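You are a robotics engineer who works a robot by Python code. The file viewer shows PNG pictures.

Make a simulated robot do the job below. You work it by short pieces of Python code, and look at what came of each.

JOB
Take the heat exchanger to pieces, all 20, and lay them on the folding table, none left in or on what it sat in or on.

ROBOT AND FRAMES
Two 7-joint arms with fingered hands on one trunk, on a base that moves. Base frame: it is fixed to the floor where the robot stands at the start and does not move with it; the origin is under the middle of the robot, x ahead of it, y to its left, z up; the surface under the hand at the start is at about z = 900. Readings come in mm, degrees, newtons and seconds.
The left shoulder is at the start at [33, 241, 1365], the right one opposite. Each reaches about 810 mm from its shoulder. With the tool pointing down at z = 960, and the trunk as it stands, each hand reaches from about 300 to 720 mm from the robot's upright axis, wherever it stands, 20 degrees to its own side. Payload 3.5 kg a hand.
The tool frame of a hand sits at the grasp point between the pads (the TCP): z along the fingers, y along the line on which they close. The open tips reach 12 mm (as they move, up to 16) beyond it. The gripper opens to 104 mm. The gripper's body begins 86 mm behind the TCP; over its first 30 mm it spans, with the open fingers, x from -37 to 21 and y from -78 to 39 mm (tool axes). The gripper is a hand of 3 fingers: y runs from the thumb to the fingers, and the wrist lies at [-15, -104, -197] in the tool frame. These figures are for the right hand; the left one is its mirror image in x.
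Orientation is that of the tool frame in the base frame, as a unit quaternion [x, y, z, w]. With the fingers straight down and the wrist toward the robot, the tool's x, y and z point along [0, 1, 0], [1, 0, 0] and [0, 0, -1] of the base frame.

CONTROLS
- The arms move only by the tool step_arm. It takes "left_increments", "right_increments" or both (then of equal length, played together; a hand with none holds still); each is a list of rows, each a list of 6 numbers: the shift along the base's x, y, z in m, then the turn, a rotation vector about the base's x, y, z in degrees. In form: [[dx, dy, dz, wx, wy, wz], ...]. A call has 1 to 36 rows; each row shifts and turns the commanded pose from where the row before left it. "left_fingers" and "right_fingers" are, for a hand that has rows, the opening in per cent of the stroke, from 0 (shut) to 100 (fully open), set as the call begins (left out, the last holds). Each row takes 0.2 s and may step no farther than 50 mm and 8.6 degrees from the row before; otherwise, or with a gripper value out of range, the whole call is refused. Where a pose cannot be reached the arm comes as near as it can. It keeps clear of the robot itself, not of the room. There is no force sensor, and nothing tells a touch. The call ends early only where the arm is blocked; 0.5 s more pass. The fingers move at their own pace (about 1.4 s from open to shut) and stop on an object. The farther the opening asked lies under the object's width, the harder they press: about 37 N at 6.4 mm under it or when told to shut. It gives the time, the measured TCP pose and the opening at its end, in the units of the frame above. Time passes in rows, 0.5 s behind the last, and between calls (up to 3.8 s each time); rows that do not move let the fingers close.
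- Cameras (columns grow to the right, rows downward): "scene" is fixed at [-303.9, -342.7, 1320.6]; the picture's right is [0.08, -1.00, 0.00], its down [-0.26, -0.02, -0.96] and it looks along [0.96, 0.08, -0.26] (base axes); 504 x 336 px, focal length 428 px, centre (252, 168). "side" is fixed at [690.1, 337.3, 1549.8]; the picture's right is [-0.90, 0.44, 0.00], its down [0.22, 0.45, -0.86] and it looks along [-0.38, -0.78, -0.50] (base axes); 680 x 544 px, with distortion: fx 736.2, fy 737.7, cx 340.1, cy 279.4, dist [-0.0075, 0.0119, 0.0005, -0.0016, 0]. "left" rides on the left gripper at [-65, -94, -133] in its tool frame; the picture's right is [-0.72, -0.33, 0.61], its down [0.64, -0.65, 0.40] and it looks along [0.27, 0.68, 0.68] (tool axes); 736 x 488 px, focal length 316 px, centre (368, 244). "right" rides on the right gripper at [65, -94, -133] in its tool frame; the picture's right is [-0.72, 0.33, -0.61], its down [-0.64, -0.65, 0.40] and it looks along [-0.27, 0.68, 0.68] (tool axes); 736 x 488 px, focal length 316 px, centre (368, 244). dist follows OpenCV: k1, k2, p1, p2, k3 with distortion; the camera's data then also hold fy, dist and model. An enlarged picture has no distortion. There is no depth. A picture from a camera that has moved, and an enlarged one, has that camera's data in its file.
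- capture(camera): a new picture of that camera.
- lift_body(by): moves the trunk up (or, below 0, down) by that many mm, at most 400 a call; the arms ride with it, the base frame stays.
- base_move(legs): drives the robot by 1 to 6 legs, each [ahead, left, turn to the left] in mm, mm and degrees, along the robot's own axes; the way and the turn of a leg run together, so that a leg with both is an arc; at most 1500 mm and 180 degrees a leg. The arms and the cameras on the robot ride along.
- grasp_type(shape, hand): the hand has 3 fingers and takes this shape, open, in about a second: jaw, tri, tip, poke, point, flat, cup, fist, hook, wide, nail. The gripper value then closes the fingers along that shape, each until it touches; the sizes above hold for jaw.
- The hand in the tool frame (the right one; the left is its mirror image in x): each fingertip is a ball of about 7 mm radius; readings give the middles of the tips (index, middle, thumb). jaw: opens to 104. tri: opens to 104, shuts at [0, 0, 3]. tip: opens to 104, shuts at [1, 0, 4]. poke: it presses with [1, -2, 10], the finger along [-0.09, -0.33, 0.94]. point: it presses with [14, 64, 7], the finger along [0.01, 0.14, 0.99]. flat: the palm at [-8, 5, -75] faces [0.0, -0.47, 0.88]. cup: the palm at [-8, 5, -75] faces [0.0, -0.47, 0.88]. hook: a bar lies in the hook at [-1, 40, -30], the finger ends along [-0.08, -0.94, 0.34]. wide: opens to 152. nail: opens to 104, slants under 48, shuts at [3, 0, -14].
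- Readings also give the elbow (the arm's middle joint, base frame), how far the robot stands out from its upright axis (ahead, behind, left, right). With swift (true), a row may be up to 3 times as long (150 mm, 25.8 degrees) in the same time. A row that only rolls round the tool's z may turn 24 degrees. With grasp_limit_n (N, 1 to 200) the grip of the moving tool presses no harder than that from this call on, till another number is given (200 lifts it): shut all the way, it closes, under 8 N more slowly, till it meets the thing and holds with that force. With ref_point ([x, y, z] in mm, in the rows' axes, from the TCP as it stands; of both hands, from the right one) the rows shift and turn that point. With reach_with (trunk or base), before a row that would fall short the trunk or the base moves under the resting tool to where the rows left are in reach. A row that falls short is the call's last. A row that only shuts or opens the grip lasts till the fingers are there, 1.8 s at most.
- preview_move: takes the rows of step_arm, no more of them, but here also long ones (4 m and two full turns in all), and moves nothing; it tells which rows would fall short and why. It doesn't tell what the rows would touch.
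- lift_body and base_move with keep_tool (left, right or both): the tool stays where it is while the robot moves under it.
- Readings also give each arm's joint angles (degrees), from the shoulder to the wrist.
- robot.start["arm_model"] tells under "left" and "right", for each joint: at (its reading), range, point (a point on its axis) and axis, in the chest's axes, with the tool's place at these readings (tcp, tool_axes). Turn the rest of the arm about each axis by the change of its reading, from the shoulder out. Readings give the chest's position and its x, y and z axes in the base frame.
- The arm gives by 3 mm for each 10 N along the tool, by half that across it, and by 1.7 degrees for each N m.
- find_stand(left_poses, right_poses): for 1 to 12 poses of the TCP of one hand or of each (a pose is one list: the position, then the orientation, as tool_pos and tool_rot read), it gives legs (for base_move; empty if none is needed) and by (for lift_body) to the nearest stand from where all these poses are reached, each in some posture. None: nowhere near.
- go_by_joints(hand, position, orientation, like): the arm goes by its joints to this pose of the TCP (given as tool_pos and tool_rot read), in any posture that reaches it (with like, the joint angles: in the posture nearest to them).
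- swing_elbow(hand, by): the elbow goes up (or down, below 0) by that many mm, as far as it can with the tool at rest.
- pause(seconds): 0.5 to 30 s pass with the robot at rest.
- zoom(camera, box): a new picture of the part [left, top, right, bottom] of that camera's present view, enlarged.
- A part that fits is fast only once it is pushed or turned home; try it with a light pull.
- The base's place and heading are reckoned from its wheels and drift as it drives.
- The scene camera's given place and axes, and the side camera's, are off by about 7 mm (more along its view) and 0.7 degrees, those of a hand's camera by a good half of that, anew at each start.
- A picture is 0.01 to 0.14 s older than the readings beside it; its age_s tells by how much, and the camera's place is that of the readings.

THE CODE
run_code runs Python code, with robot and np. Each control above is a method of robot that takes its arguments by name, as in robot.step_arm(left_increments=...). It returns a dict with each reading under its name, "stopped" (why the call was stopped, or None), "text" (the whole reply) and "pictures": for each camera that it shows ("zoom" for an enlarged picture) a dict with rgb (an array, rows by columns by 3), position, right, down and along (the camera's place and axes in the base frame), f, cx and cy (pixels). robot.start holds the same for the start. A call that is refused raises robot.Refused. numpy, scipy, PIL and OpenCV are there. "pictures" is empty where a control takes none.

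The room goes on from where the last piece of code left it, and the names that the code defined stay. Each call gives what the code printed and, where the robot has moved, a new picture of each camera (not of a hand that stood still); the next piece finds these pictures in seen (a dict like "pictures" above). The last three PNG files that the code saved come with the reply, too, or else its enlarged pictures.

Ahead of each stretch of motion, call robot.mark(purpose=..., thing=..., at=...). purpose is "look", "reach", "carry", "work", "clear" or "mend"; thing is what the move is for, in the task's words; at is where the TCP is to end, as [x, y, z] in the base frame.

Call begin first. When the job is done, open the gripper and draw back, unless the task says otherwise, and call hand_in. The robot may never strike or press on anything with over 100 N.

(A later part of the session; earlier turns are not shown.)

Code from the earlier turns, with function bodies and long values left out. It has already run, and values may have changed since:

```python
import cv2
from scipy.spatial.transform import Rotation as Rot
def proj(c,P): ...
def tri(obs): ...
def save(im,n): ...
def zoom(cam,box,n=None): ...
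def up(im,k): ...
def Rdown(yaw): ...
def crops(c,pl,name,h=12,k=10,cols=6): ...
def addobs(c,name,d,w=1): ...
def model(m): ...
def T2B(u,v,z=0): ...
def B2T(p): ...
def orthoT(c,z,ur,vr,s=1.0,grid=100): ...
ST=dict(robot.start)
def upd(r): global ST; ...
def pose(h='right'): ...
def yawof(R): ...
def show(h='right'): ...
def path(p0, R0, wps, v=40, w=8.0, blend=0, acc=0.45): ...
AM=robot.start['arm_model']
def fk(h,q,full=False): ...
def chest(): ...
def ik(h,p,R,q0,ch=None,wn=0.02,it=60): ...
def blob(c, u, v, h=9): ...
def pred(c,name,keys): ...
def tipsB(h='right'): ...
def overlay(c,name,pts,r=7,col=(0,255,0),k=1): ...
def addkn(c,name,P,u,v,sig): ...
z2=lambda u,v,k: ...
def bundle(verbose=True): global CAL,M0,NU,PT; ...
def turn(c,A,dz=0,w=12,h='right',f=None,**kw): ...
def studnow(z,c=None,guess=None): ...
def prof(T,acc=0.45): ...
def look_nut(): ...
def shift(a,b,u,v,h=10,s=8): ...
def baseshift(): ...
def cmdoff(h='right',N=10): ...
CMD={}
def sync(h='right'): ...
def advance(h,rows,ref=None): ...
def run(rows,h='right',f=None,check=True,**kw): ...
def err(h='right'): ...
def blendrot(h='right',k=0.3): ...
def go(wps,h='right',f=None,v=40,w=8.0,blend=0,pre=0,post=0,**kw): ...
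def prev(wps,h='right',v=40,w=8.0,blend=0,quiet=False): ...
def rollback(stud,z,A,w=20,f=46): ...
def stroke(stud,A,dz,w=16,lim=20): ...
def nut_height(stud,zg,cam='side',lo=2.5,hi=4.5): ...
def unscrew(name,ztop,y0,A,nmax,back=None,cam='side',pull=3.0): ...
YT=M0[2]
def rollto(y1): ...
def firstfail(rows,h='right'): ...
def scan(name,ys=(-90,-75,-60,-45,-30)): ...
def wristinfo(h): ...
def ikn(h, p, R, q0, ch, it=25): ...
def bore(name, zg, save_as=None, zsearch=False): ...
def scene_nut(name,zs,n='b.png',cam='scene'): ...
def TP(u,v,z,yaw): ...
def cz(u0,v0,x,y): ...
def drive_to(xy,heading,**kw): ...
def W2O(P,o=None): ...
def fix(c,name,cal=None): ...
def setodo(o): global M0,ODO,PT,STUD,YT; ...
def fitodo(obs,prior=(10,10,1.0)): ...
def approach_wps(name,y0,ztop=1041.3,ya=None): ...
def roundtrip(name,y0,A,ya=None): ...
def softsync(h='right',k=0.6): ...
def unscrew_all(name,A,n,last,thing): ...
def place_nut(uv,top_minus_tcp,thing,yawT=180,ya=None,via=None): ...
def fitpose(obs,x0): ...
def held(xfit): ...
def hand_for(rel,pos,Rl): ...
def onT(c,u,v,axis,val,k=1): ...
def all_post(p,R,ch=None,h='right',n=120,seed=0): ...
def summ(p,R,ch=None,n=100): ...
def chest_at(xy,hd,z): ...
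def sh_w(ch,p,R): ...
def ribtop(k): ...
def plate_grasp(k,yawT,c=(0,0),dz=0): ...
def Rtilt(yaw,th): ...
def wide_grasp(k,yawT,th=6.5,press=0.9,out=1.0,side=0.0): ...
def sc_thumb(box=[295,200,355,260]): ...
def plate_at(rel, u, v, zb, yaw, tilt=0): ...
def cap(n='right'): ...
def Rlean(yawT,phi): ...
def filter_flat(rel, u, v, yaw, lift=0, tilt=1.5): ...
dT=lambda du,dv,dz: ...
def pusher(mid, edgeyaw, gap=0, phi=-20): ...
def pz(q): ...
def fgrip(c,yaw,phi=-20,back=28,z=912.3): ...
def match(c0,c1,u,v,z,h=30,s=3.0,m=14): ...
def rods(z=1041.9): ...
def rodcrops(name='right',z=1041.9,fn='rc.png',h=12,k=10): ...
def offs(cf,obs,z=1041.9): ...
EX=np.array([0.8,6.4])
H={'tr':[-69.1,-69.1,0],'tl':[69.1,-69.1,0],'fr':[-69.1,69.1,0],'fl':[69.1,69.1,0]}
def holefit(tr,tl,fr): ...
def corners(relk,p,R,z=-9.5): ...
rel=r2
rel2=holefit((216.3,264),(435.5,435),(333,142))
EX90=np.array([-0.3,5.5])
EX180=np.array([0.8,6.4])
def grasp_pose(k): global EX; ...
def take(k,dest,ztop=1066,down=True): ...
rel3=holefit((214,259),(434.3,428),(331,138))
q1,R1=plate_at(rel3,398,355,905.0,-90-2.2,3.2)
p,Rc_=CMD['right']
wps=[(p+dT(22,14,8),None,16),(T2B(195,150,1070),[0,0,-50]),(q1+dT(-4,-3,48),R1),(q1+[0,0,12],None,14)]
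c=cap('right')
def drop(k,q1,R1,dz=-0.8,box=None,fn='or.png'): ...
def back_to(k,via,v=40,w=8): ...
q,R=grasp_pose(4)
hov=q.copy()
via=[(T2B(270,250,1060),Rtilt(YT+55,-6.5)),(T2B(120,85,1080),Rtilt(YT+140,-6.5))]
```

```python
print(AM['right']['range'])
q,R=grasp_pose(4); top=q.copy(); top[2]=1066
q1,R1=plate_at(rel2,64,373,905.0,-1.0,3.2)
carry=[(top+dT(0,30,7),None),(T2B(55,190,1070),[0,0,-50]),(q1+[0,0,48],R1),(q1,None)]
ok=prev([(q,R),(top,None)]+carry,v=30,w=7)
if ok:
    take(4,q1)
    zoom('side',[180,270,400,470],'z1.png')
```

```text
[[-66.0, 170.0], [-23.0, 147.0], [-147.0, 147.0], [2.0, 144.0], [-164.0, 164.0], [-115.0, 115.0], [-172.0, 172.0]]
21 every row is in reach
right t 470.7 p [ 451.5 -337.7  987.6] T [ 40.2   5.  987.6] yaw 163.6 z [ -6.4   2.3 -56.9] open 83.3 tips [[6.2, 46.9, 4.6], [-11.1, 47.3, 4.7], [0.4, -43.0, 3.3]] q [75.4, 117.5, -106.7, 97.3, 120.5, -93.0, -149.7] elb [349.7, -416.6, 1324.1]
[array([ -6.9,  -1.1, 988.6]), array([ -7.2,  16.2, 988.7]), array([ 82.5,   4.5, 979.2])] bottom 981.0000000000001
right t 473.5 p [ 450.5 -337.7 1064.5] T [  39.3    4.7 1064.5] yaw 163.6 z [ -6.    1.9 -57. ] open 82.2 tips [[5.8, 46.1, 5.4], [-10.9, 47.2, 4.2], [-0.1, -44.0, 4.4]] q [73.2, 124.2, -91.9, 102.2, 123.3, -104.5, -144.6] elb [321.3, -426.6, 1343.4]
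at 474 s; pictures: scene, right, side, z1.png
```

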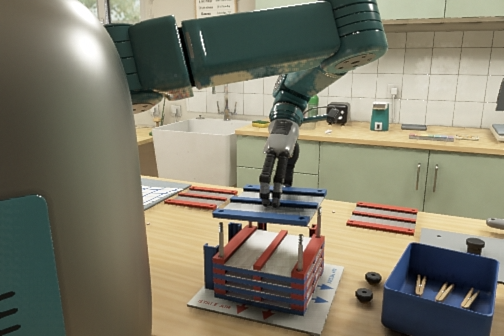

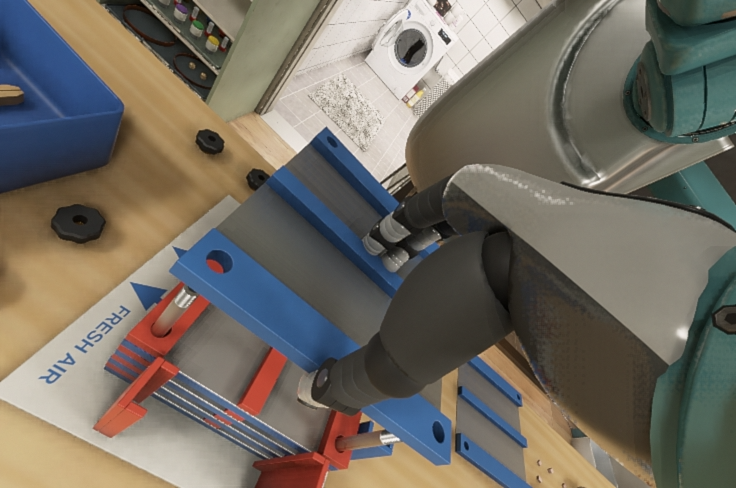

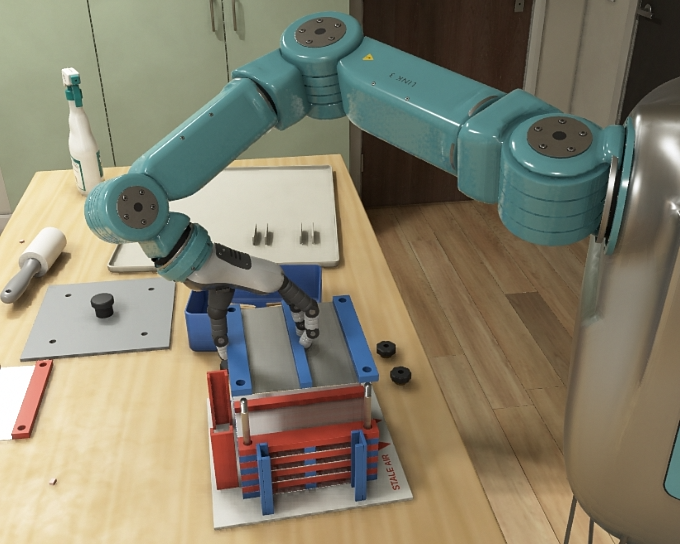

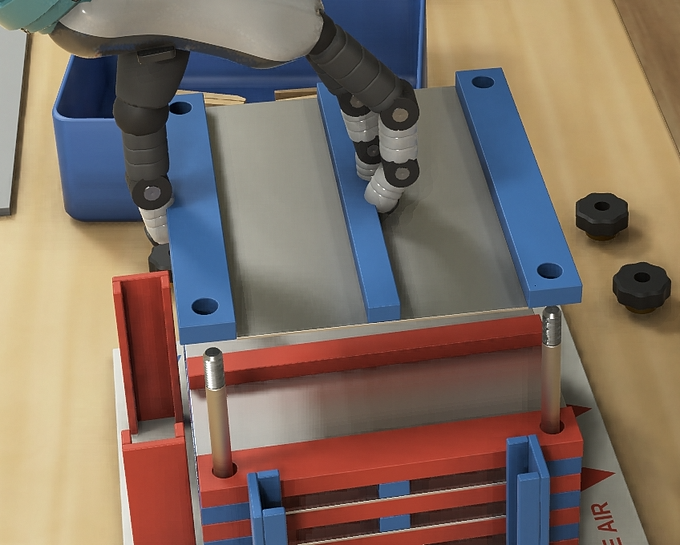

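```python
def carry_to(relk,u,v,hy,yaw,via,v_=30,w=6,stop=12):
    q1,R1=plate_at(relk,u,v,905.0,hy-90+yaw,3.2)
    print(relk[0],relk[1].as_euler('xyz',degrees=True)); print(B2T(q1),np.round(corners(relk,q1,R1),1),[B2T(q1+R1.apply(t)).round(1) for t in ST['right_fingertips']])
    go(via+[(q1+[0,0,48],R1),(q1+[0,0,stop],None,14)],v=v_,w=w,blend=25)
    show()
    return q1,R1
def look(u,v,z=905,h=160,fn='or.png'):
    c=cap('right'); save(orthoT(fix(c,'right'),z,(u-h,u+h),(v-h,v+h),2.3,50),fn)
rel4=holefit((219,261),(438.3,431),(333,141))
p=CMD['right'][0].copy()
q1,R1=carry_to(rel4,64,373,90,-1.0,[(p+dT(0,26,8),None,16),(T2B(62,215,1072),[0,0,-55])])
look(64,373,z=917.4)
```

```text
[-2.9 37.9 -0.1] [ 172.7   -2.1 -179.7]
[ 60.6 335.3 911.7] [[-17.4 294.  909.5]
 [142.6 291.2 909.5]
 [145.4 450.9 900.6]
 [-14.6 453.7 900.5]] [array([ 55.6, 381.7, 909.3]), array([ 72.2, 382.5, 911.2]), array([ 60.3, 291.7, 904.2])]
right t 478.1 p [564.7 -26.3 922.1] T [ 61.4 335.7 922.1] yaw 72.7 z [  3.2   3.  -57.1] open 82.2 tips [[5.8, 46.1, 5.4], [-10.9, 47.2, 4.2], [-0.1, -44.0, 4.4]] q [44.7, 92.6, -80.8, 117.1, 57.0, -13.7, 14.2] elb [455.2, -347.3, 1283.7]
at 478 s; pictures: scene, right, side, or.png
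```

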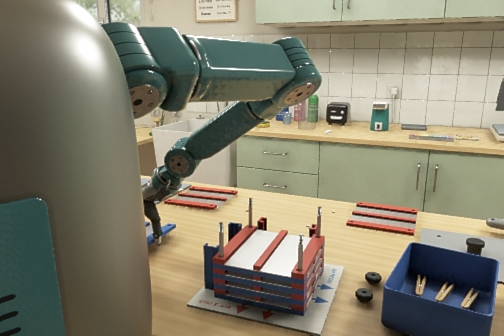

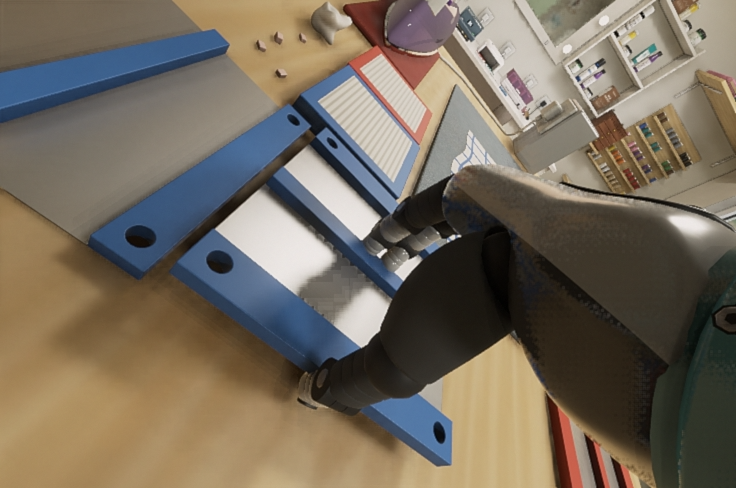

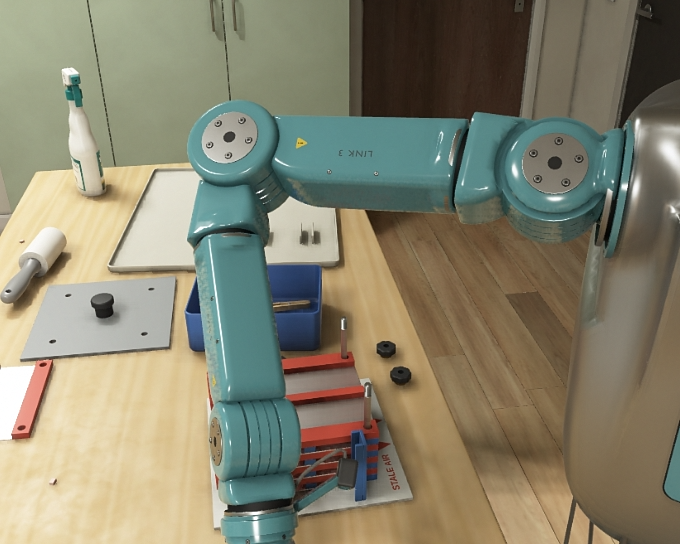

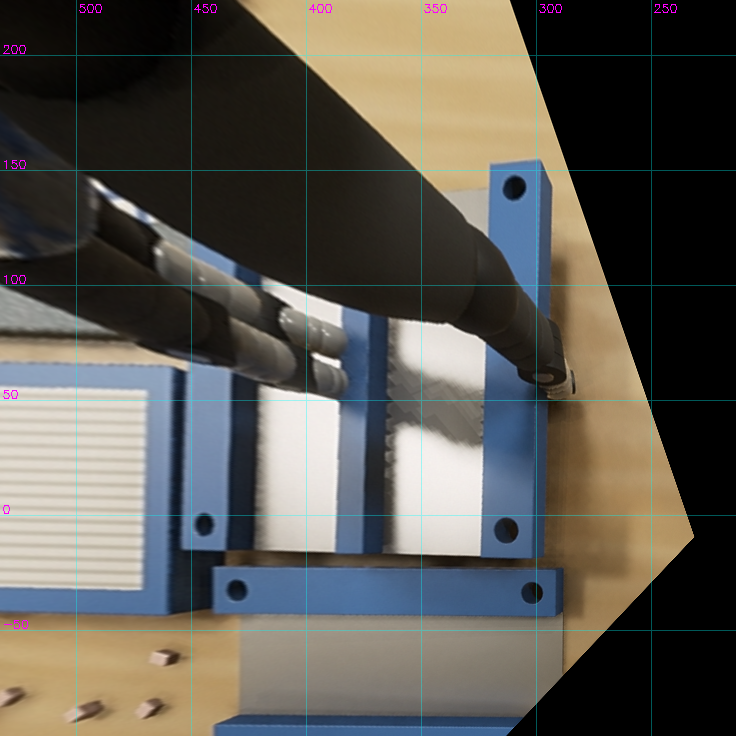

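```python
def thumb_dz(q1,R1,zt=907.0): return zt-(q1+R1.apply(ST['right_fingertips'][2]))[2]
dz_=thumb_dz(q1,R1); print(dz_)
q,R=grasp_pose(5); hov=q.copy(); hov[2]=1068
via=[(T2B(35,190,1076),R)]
ok=prev([(q1,R1),(q1+[0,0,48],None)]+via+[(hov,R),(q,None),(hov,None)],v=40,w=8)
drop(4,q1,R1,dz=dz_)
if ok:
    back_to(5,via)
    _=rodcrops('right',h=16,k=8)
```

```text
2.8334699042219427
18 every row is in reach
right t 479.0 p [562.4 -27.  915.6] T [ 59.4 334.3 915.6] yaw 72.7 z [  3.3   2.8 -57.1] open 82.2 tips [[5.8, 46.1, 5.4], [-12.0, 47.0, 4.1], [-0.1, -44.0, 4.4]] q [44.2, 91.7, -81.6, 116.2, 53.8, -12.9, 16.8] elb [456.3, -344.1, 1280.4]
right t 489.5 p [ 401.3 -362.8 1007.2] T [  -0.9  -33.2 1007.2] yaw 73.8 z [  1.9   6.2 -56.9] open 95.2 tips [[6.7, 57.1, 3.3], [-11.5, 57.2, 3.8], [-0.6, -57.9, 2.2]] q [18.9, 125.9, -121.9, 106.7, 41.0, 64.8, 4.8] elb [371.6, -361.3, 1441.4]
at 489 s; pictures: scene, right, side, or.png, rc.png
```

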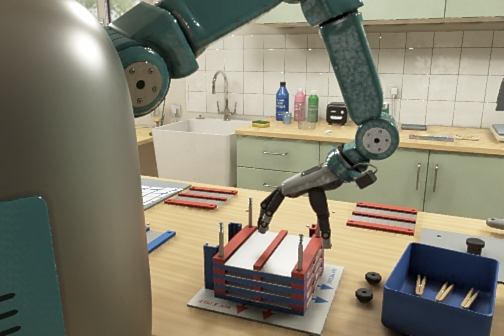

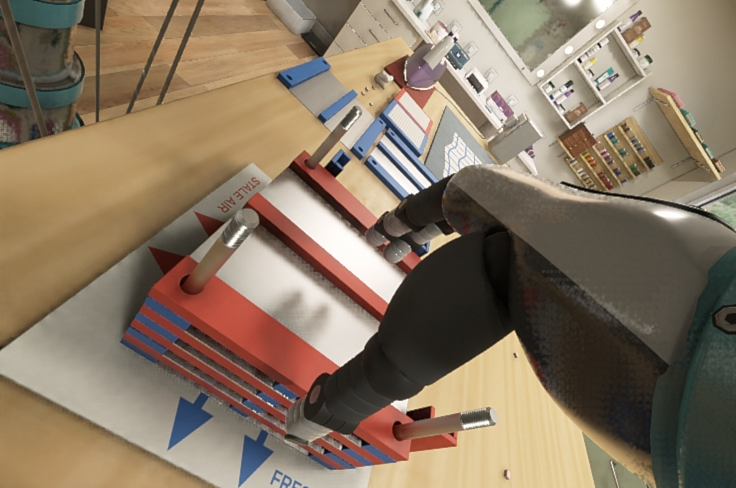

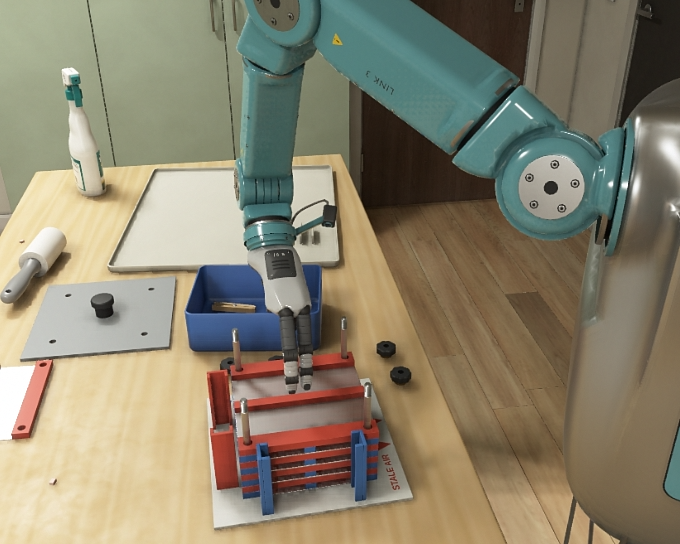

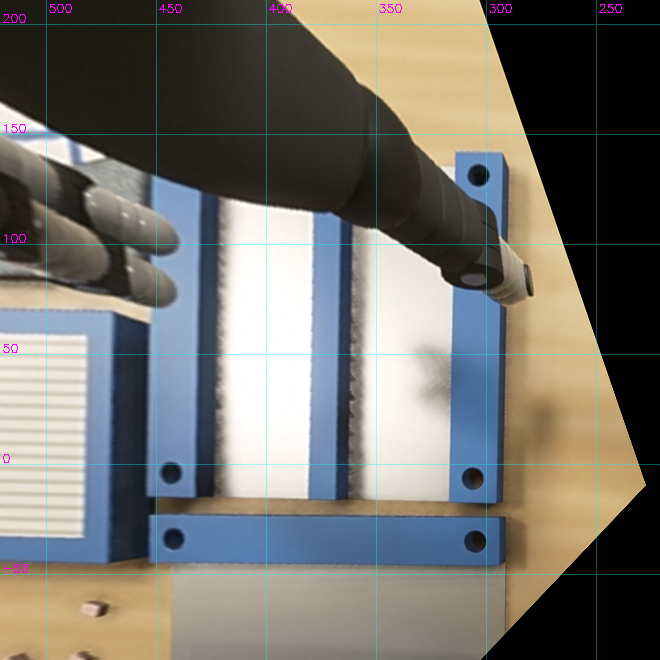

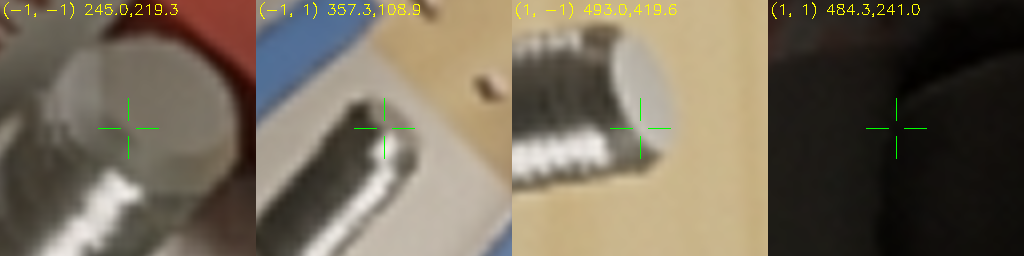

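```python
q,R=grasp_pose(5); top=q.copy(); top[2]=1066
q1,R1=plate_at(rel3,413,185,905.0,-92.2,3.2)
carry=[(top+dT(24,8,8),None),(T2B(205,70,1070),[0,0,-55]),(q1+[0,0,48],R1),(q1,None)]
ok=prev([(q,R),(top,None)]+carry,v=30,w=7)
if ok:
    take(5,q1)
    zoom('side',[180,270,400,470],'z1.png')
```

```text
24 every row is in reach
right t 492.4 p [ 400.9 -359.8  979. ] T [ -2.1 -30.4 979. ] yaw 73.8 z [  2.1   6.3 -56.9] open 81.9 tips [[5.8, 47.8, 3.3], [-10.5, 48.0, 4.0], [-0.3, -46.9, 2.7]] q [22.1, 121.1, -124.5, 104.6, 43.3, 62.8, 2.3] elb [380.0, -373.3, 1417.5]
[array([ -8. ,  17.4, 981.2]), array([  8.3,  17.7, 980.6]), array([ -1.7, -76.7, 970.9])] bottom 971.45
Traceback (most recent call last):
  File "code142", line 6, in <module>
    take(5,q1)
    ~~~~^^^^^^
  File "code136", line 13, in take
    if not 82<ST['right_opening']<92: raise RuntimeError('odd opening')
                                      ^^^^^^^^^^^^^^^^^^^^^^^^^^^^^^^^^
RuntimeError: odd opening
at 492 s; pictures: scene, right, side
```

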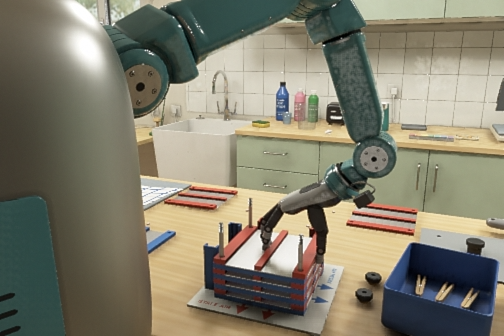

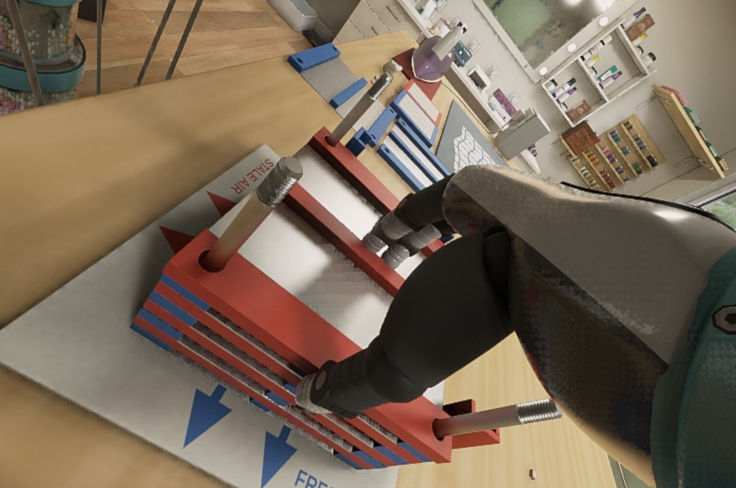

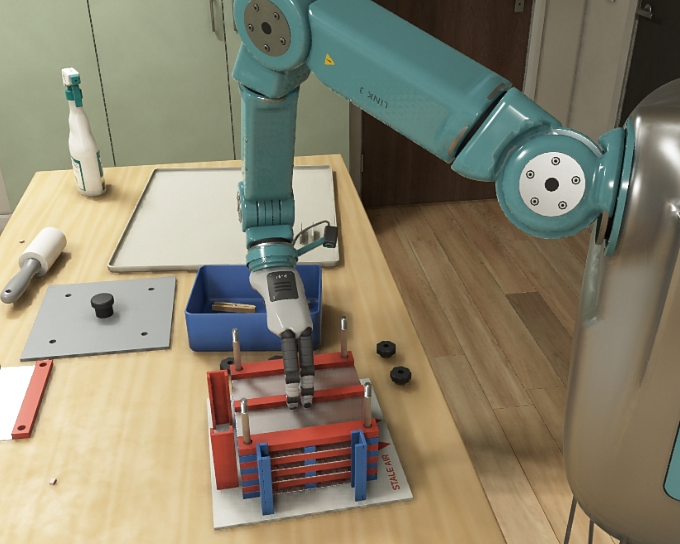

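```python
def liftoff(k,dest,ztop=1066):
    p=CMD['right'][0].copy(); top=p.copy(); top[2]=ztop
    robot.mark(purpose='carry',thing='plate %d'%k,at=[float(v) for v in dest])
    go([(p+[0,0,12],None,5),(top,None)],v=10)
    show()
def take(k,dest,ztop=1066):
    q,R=grasp_pose(k)
    robot.mark(purpose='reach',thing='plate %d'%k,at=[float(v) for v in q])
    go([(q+[0,0,6],R,12),(q,None,6)],f=97)
    run([[0]*6]*3,f=75,grasp_limit_n=200)
    show(); t=[B2T(t).round(1) for t in tipsB()]; print(t,'bottom',ribtop(k)-9.55)
    tt=np.array(ST['right_fingertips']); d=tt[:2,1].mean()-tt[2,1]
    if not 88.5<d<101: raise RuntimeError('odd opening %.1f'%d)
    liftoff(k,dest,ztop)
liftoff(5,q1)
zoom('side',[180,270,400,470],'z1.png')
```

```text
right t 495.2 p [ 402.2 -363.  1064.6] T [   0.   -33.1 1064.6] yaw 73.4 z [  2.    5.9 -57. ] open 81.0 tips [[4.2, 49.4, 3.8], [-10.5, 48.0, 4.0], [-0.3, -46.9, 2.7]] q [13.3, 135.1, -118.5, 110.0, 38.1, 69.6, 9.1] elb [361.6, -337.4, 1482.6]
at 495 s; pictures: scene, right, side, z1.png
```

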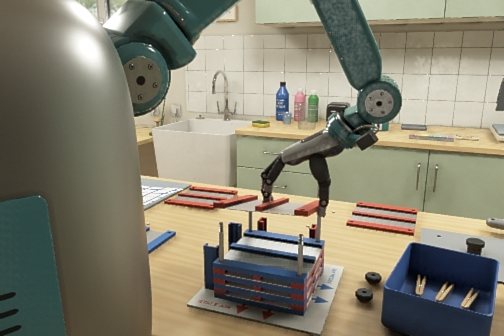

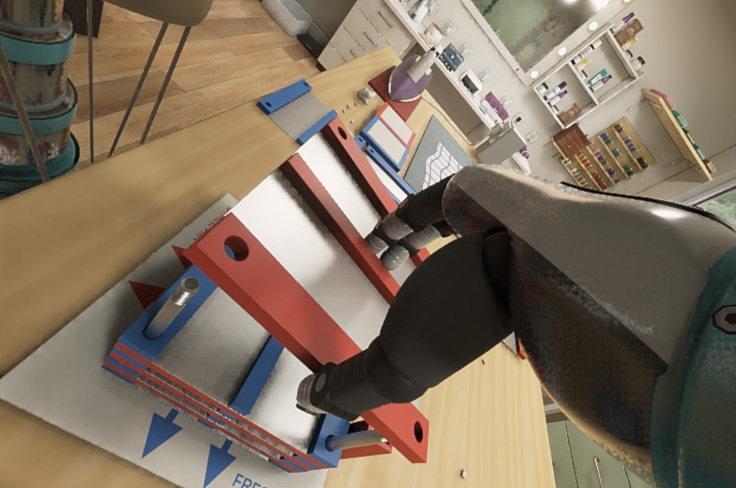

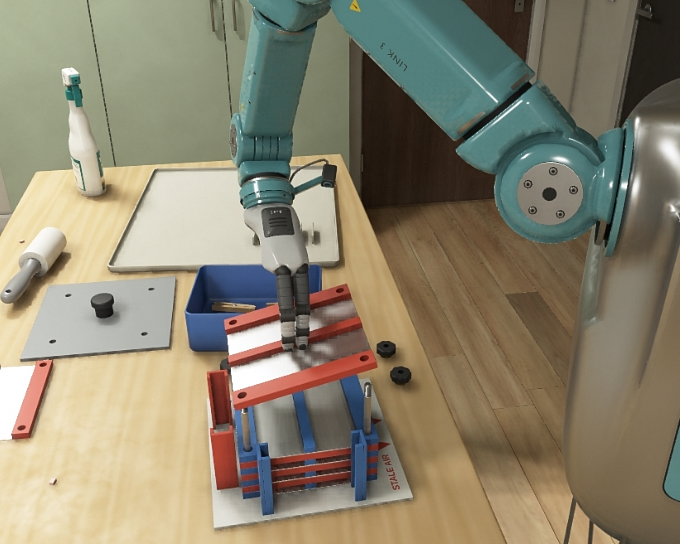

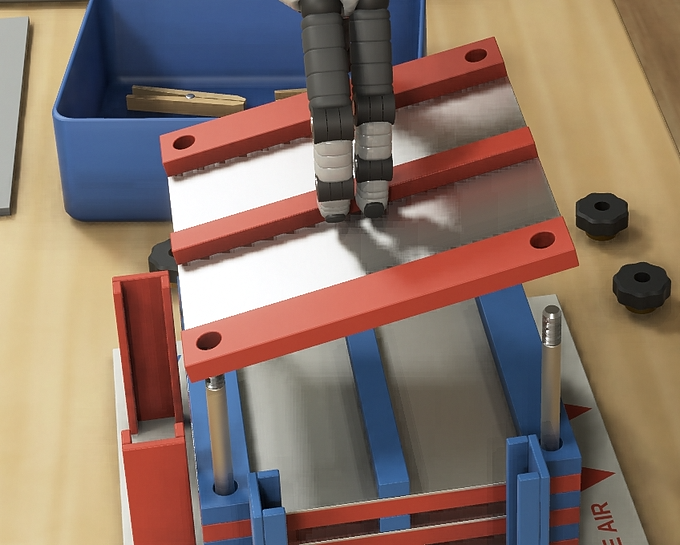

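```python
zs=zoom('side',[180,270,400,470]); cs=fix(zs,'side'); c=cap('right'); cr=fix(c,'right')
p,R=pose(); x0=np.r_[p+R.apply(rel[0]),np.degrees((R*rel[1]).as_rotvec())]
xf,e=fitpose([(cr,H['tr'],236,248),(cr,H['tl'],418,431),(cr,H['fr'],342,132),(cs,H['tr'],476,56),(cs,H['tl'],184,143),(cs,H['fr'],542,240),(cs,H['fl'],209,341)],x0)
rel5=held(xf); print(e,rel5[0],rel5[1].as_euler('xyz',degrees=True)); print(B2T(xf[:3]),xf[3:])
Rl=Rot.from_rotvec(np.radians(xf[3:]))
print({k:B2T(xf[:3]+Rl.apply(np.array(v)+[0,0,-9.55])).round(1) for k,v in H.items()})
print([ (Rl.inv().apply(t-xf[:3])).round(1) for t in tipsB()])
zoom('scene',[200,160,340,290],'z2.png'); zoom('right',[270,190,470,440],'zr.png')
```

```text
0.3448357465369542 [-2.6 38.8  5. ] [ 171.4  -12.9 -178.5]
[   2.8    6.  1063.9] [ -0.3  13.  -16.4]
{'tr': array([ -66.6,  -63. , 1072.4]), 'tl': array([  68.2,  -63.9, 1041.9]), 'fr': array([ -66.8,   75.1, 1067.3]), 'fl': array([  68. ,   74.2, 1036.8])}
[array([-7.1, 10.4,  1.1]), array([7.3, 8.9, 4. ]), array([ -0.5, -85.1, -10.7])]
at 495 s; pictures: z2.png, zr.png
```

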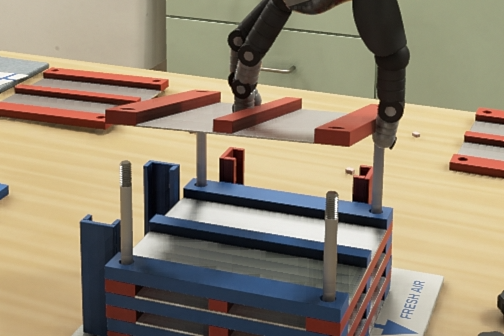

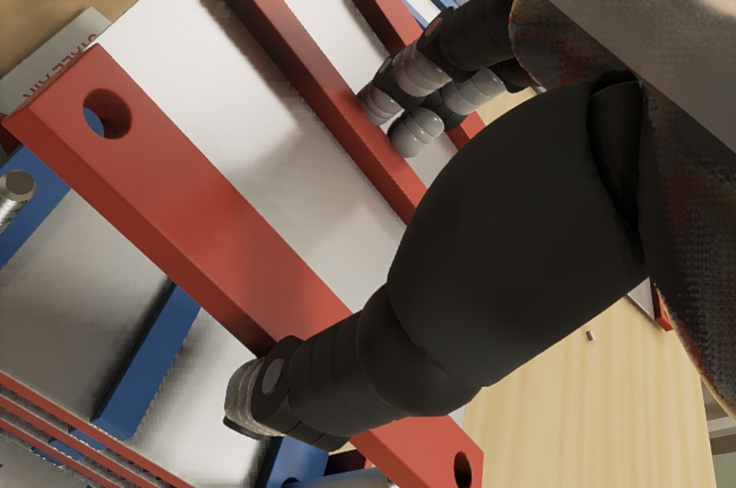

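```python
p,R=CMD['right']; piv=T2B(68.5,6,1039)
vax=dT(0,1,0); dR=Rot.from_rotvec(np.radians(-11)*vax)
p1=p+dT(1.5,0,0); p2=piv+dT(1.5,0,19)+dR.apply(p-piv)
print(B2T(p2))
robot.mark(purpose='mend',thing='plate 5',at=[float(v) for v in p2])
go([(p1,None,2),(p2,dR*R)],v=4,w=2.0)
show()
zoom('side',[180,270,400,470],'z1.png'); zoom('scene',[200,160,340,290],'z2.png')
```

```text
[  -3.7  -33.1 1071.2]
right t 497.3 p [ 398.2 -361.7 1071.7] T [  -4.2  -33.  1071.7] yaw 74.7 z [ 12.6   3.1 -55.8] open 78.2 tips [[6.0, 45.5, 3.8], [-10.8, 46.3, 4.0], [0.1, -49.9, 1.7]] q [14.1, 137.8, -123.7, 115.7, 44.9, 69.5, -7.0] elb [348.6, -332.9, 1490.0]
at 497 s; pictures: scene, right, side, z1.png, z2.png
```

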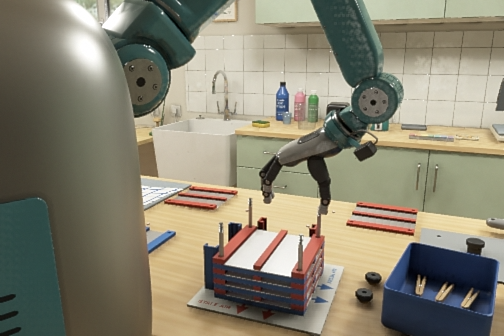

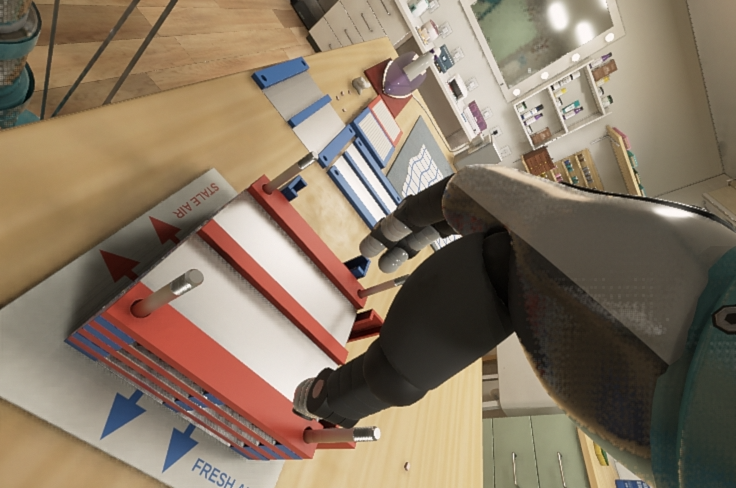

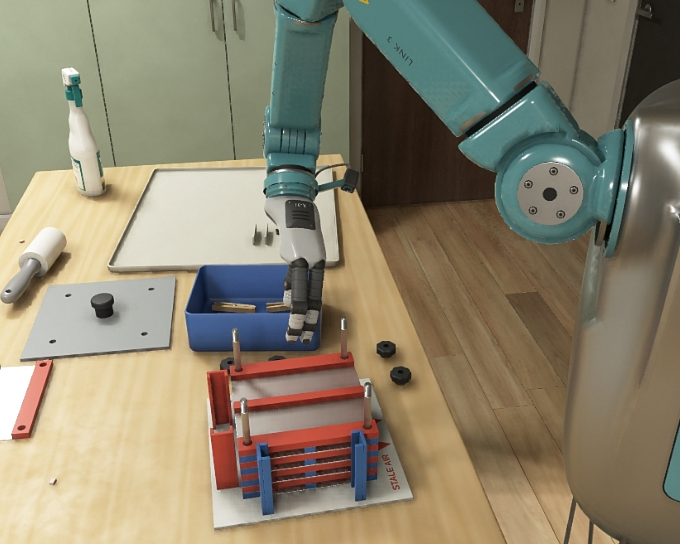

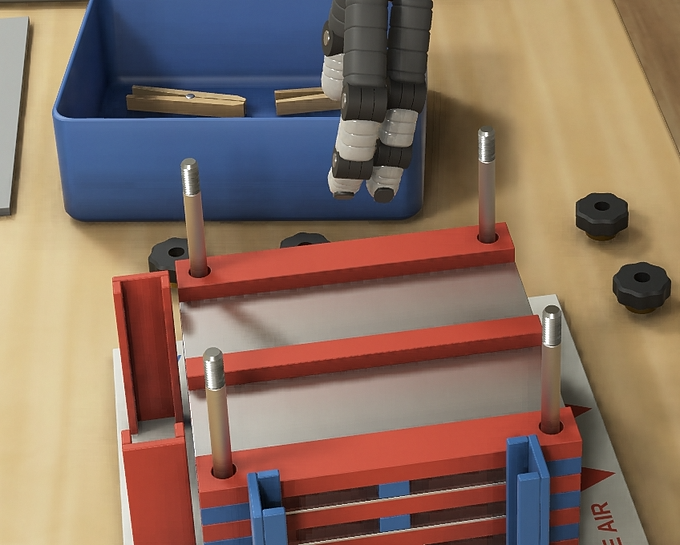

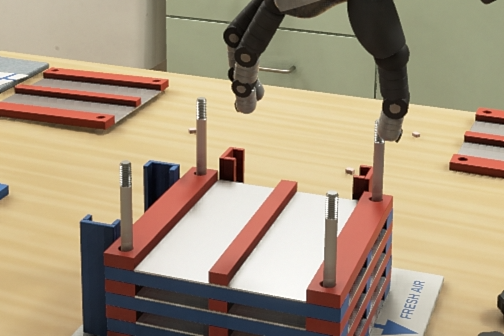

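```python
q,R=grasp_pose(5)
robot.mark(purpose='mend',thing='plate 5',at=[float(v) for v in q])
go([(q+[0,0,50],R),(q+[0,0,18],None,16)],f=97,v=20,w=5,blend=8)
show()
def holeview(z,fn='hv.png',h=13,s=13,cams=('right','side'),ex=None):
    # rectified close-ups of the four holes in the plane z, with the rods' nominal circles
    ex=EX if ex is None else ex; rowsI=[]
    for name in cams:
        c0=fix(cap(name),name); ims=[]
        for a,b in((-1,-1),(1,-1),(-1,1),(1,1)):
            u,v=ex[0]+69.1*a,ex[1]+69.1*b; px=proj(c0,T2B(u,v,z)); Hh,W=c0['rgb'].shape[:2]
            if not(0<px[0]<W and 0<px[1]<Hh): ims.append(np.zeros((2*h*s,2*h*s,3),np.uint8)); continue
            bw=W/12; bh=Hh/12; x0_=min(max(px[0]-bw,0),W-2*bw); y0_=min(max(px[1]-bh,0),Hh-2*bh)
            cz=fix(zoom(name,[x0_,y0_,x0_+2*bw,y0_+2*bh]),name)
            im=np.ascontiguousarray(orthoT(cz,z,(u-h,u+h),(v-h,v+h),s,0)[:2*h*s,:2*h*s]); im=cv2.resize(im,(2*h*s,2*h*s))
            for t in range(-10,11):
                L=8 if t%5==0 else 4
                cv2.line(im,(h*s+t*s,0),(h*s+t*s,L),(0,255,0),1); cv2.line(im,(0,h*s+t*s),(L,h*s+t*s),(0,255,0),1)
            cv2.drawMarker(im,(h*s,h*s),(0,255,0),cv2.MARKER_CROSS,10,1)
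            cv2.putText(im,f'{name} u{a:+d} v{b:+d}',(12,2*h*s-6),0,0.5,(255,255,0),1); ims.append(im)
        rowsI.append(np.hstack(ims))
    save(np.vstack(rowsI),fn)
holeview(ribtop(5))
```

```text
right t 498.9 p [ 400.9 -362.   994.8] T [ -1.5 -32.6 994.8] yaw 73.4 z [  2.    6.1 -56.9] open 95.7 tips [[5.7, 57.1, 3.1], [-10.7, 57.4, 4.4], [0.3, -58.4, 2.1]] q [14.5, 122.3, -121.1, 106.2, 46.0, 66.4, 0.7] elb [390.9, -359.5, 1428.1]
at 499 s; pictures: scene, right, side, hv.png
```

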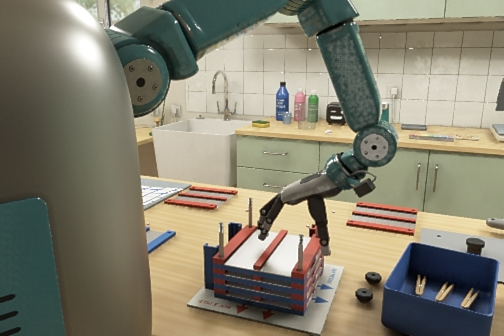

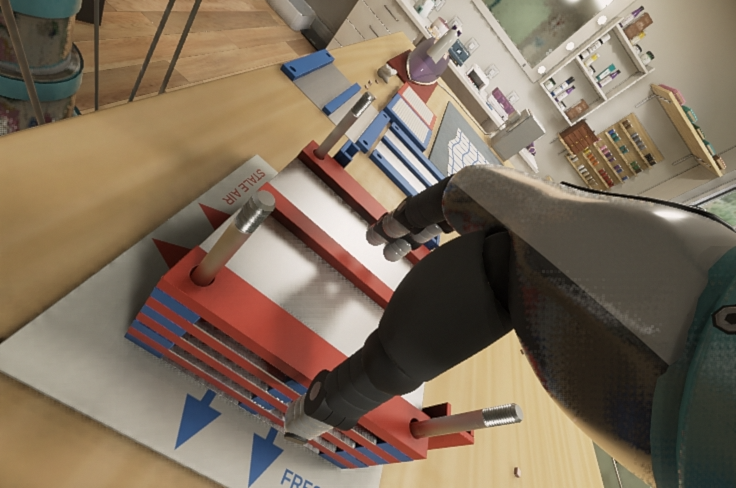

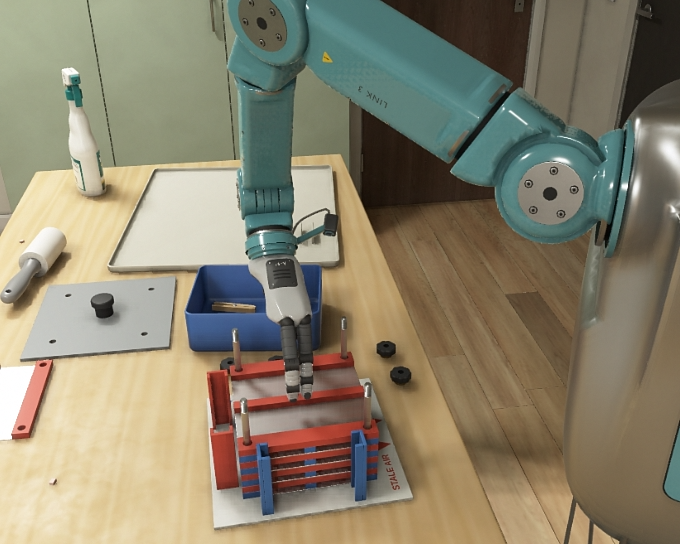

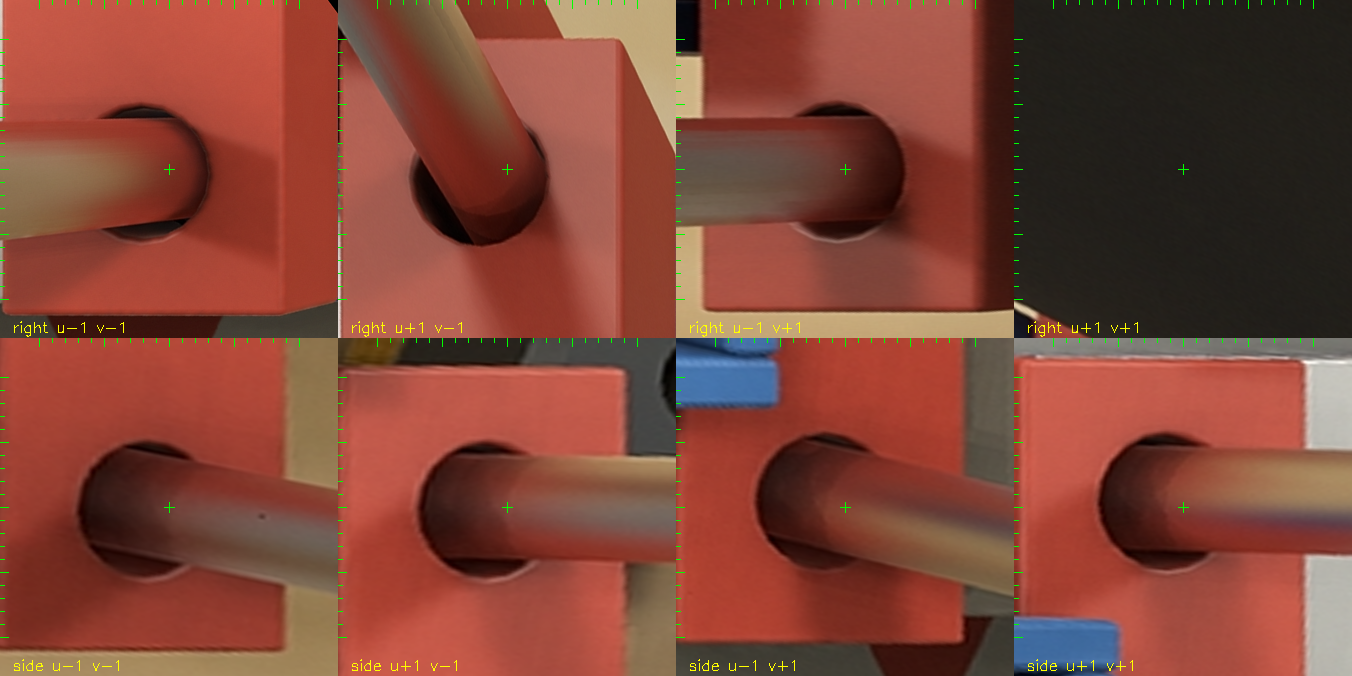

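```python
EX90=np.array([-0.3,5.9])
def grasp_pose(k):
    global EX
    yw=180 if k%2==0 else 90; EX=EX180 if yw==180 else EX90
    return wide_grasp(k,yw,out=0.0,press=1.3)
def grip(k):
    q,R=grasp_pose(k)
    go([(q+[0,0,6],R,12),(q,None,6)],f=97)
    run([[0]*6]*3,f=75,grasp_limit_n=200)
    show(); t=[B2T(t).round(1) for t in tipsB()]; print(t,'bottom',ribtop(k)-9.55,'cmd',B2T(CMD['right'][0]))
    tt=np.array(ST['right_fingertips']); d=tt[:2,1].mean()-tt[2,1]
    if not 88.5<d<101: raise RuntimeError('odd opening %.1f'%d)
    return q,R
def rise(k,dz,du=0,dv=0,yaw=0,v=7):
    p,R=CMD['right']; c=T2B(EX[0],EX[1],p[2]); dR=Rot.from_rotvec([0,0,np.radians(yaw)])
    p1=c+dR.apply(p-c)+dT(du,dv,0)
    w=[(p1+[0,0,min(2,dz)],dR*R,2.5)] if (du or dv or yaw) else []
    go(w+[(p1+[0,0,dz],None)],v=v); show(); print('cmd',B2T(CMD['right'][0]))
    z=ribtop(k)+CMD['right'][0][2]-grasp_pose(k)[0][2]-1.3
    holeview(z); return z
grip(5)
robot.mark(purpose='carry',thing='plate 5',at=[float(v) for v in q1])
rise(5,12,v=5)
```

```text
right t 501.4 p [ 401.6 -361.7  977.7] T [ -0.9 -32.1 977.7] yaw 73.5 z [  2.2   6.3 -56.9] open 85.2 tips [[6.0, 47.5, 4.7], [-10.9, 49.3, 3.1], [-0.4, -46.7, 4.4]] q [16.2, 119.4, -122.4, 104.9, 47.5, 65.5, -0.8] elb [394.4, -362.5, 1411.1]
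[array([ -6.8,  15.7, 978.5]), array([ 10.1,  17.2, 980.4]), array([ -0.6, -77.9, 967.9])] bottom 971.45 cmd [ -1.3 -31.7 977.9]
right t 502.7 p [ 402.1 -362.2  988.9] T [ -0.3 -32.4 988.9] yaw 73.5 z [  1.9   6.  -57. ] open 85.2 tips [[6.0, 47.5, 4.7], [-11.1, 49.5, 3.4], [-0.4, -46.7, 4.4]] q [14.9, 121.4, -121.2, 106.1, 46.5, 65.6, 0.3] elb [393.0, -359.6, 1424.4]
cmd [ -1.3 -31.7 989.9]
at 503 s; pictures: scene, right, side, hv.png
```

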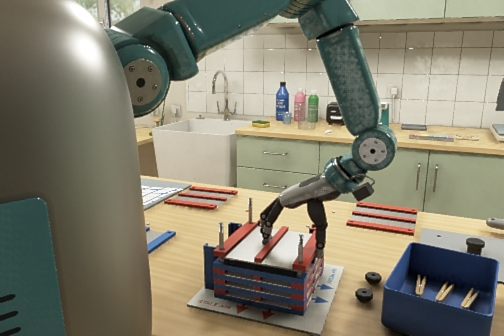

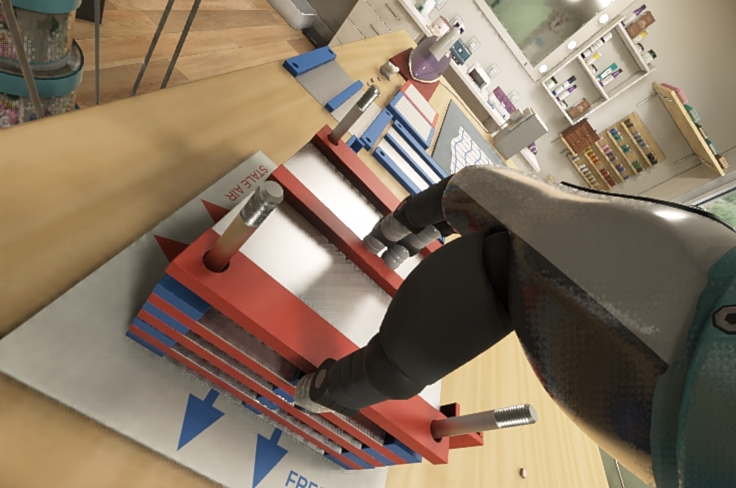

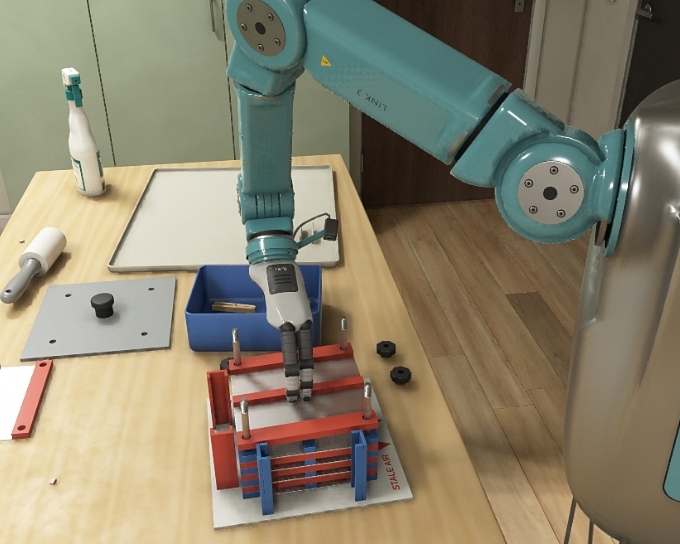

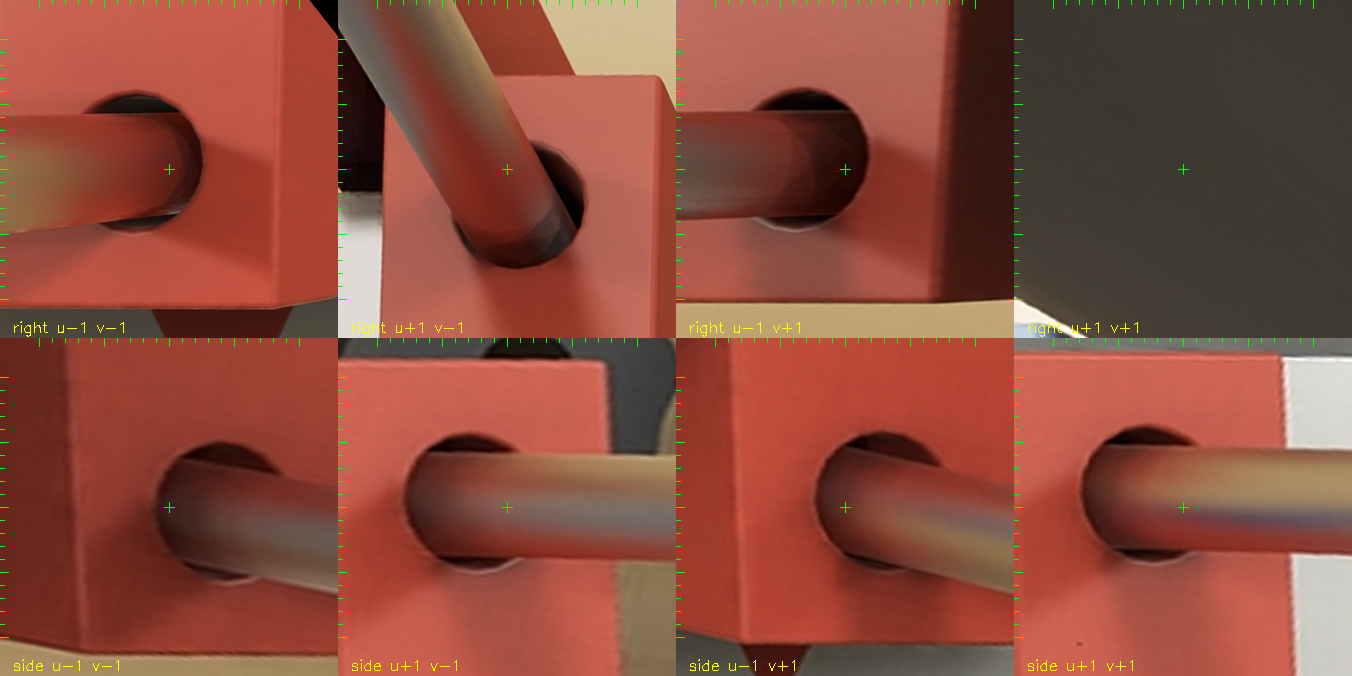

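```python
rise(5,38,du=-0.3,dv=0.8)
```

```text
right t 504.7 p [ 402.1 -360.8 1027.2] T [  -0.7  -31.1 1027.2] yaw 73.5 z [  1.9   6.  -57. ] open 85.1 tips [[6.0, 47.5, 4.7], [-10.7, 47.8, 4.0], [-0.4, -46.7, 4.4]] q [11.5, 127.9, -119.2, 108.9, 43.8, 68.4, 2.9] elb [385.8, -344.8, 1455.0]
cmd [  -1.6  -30.9 1027.9]
at 505 s; pictures: scene, right, side, hv.png
```

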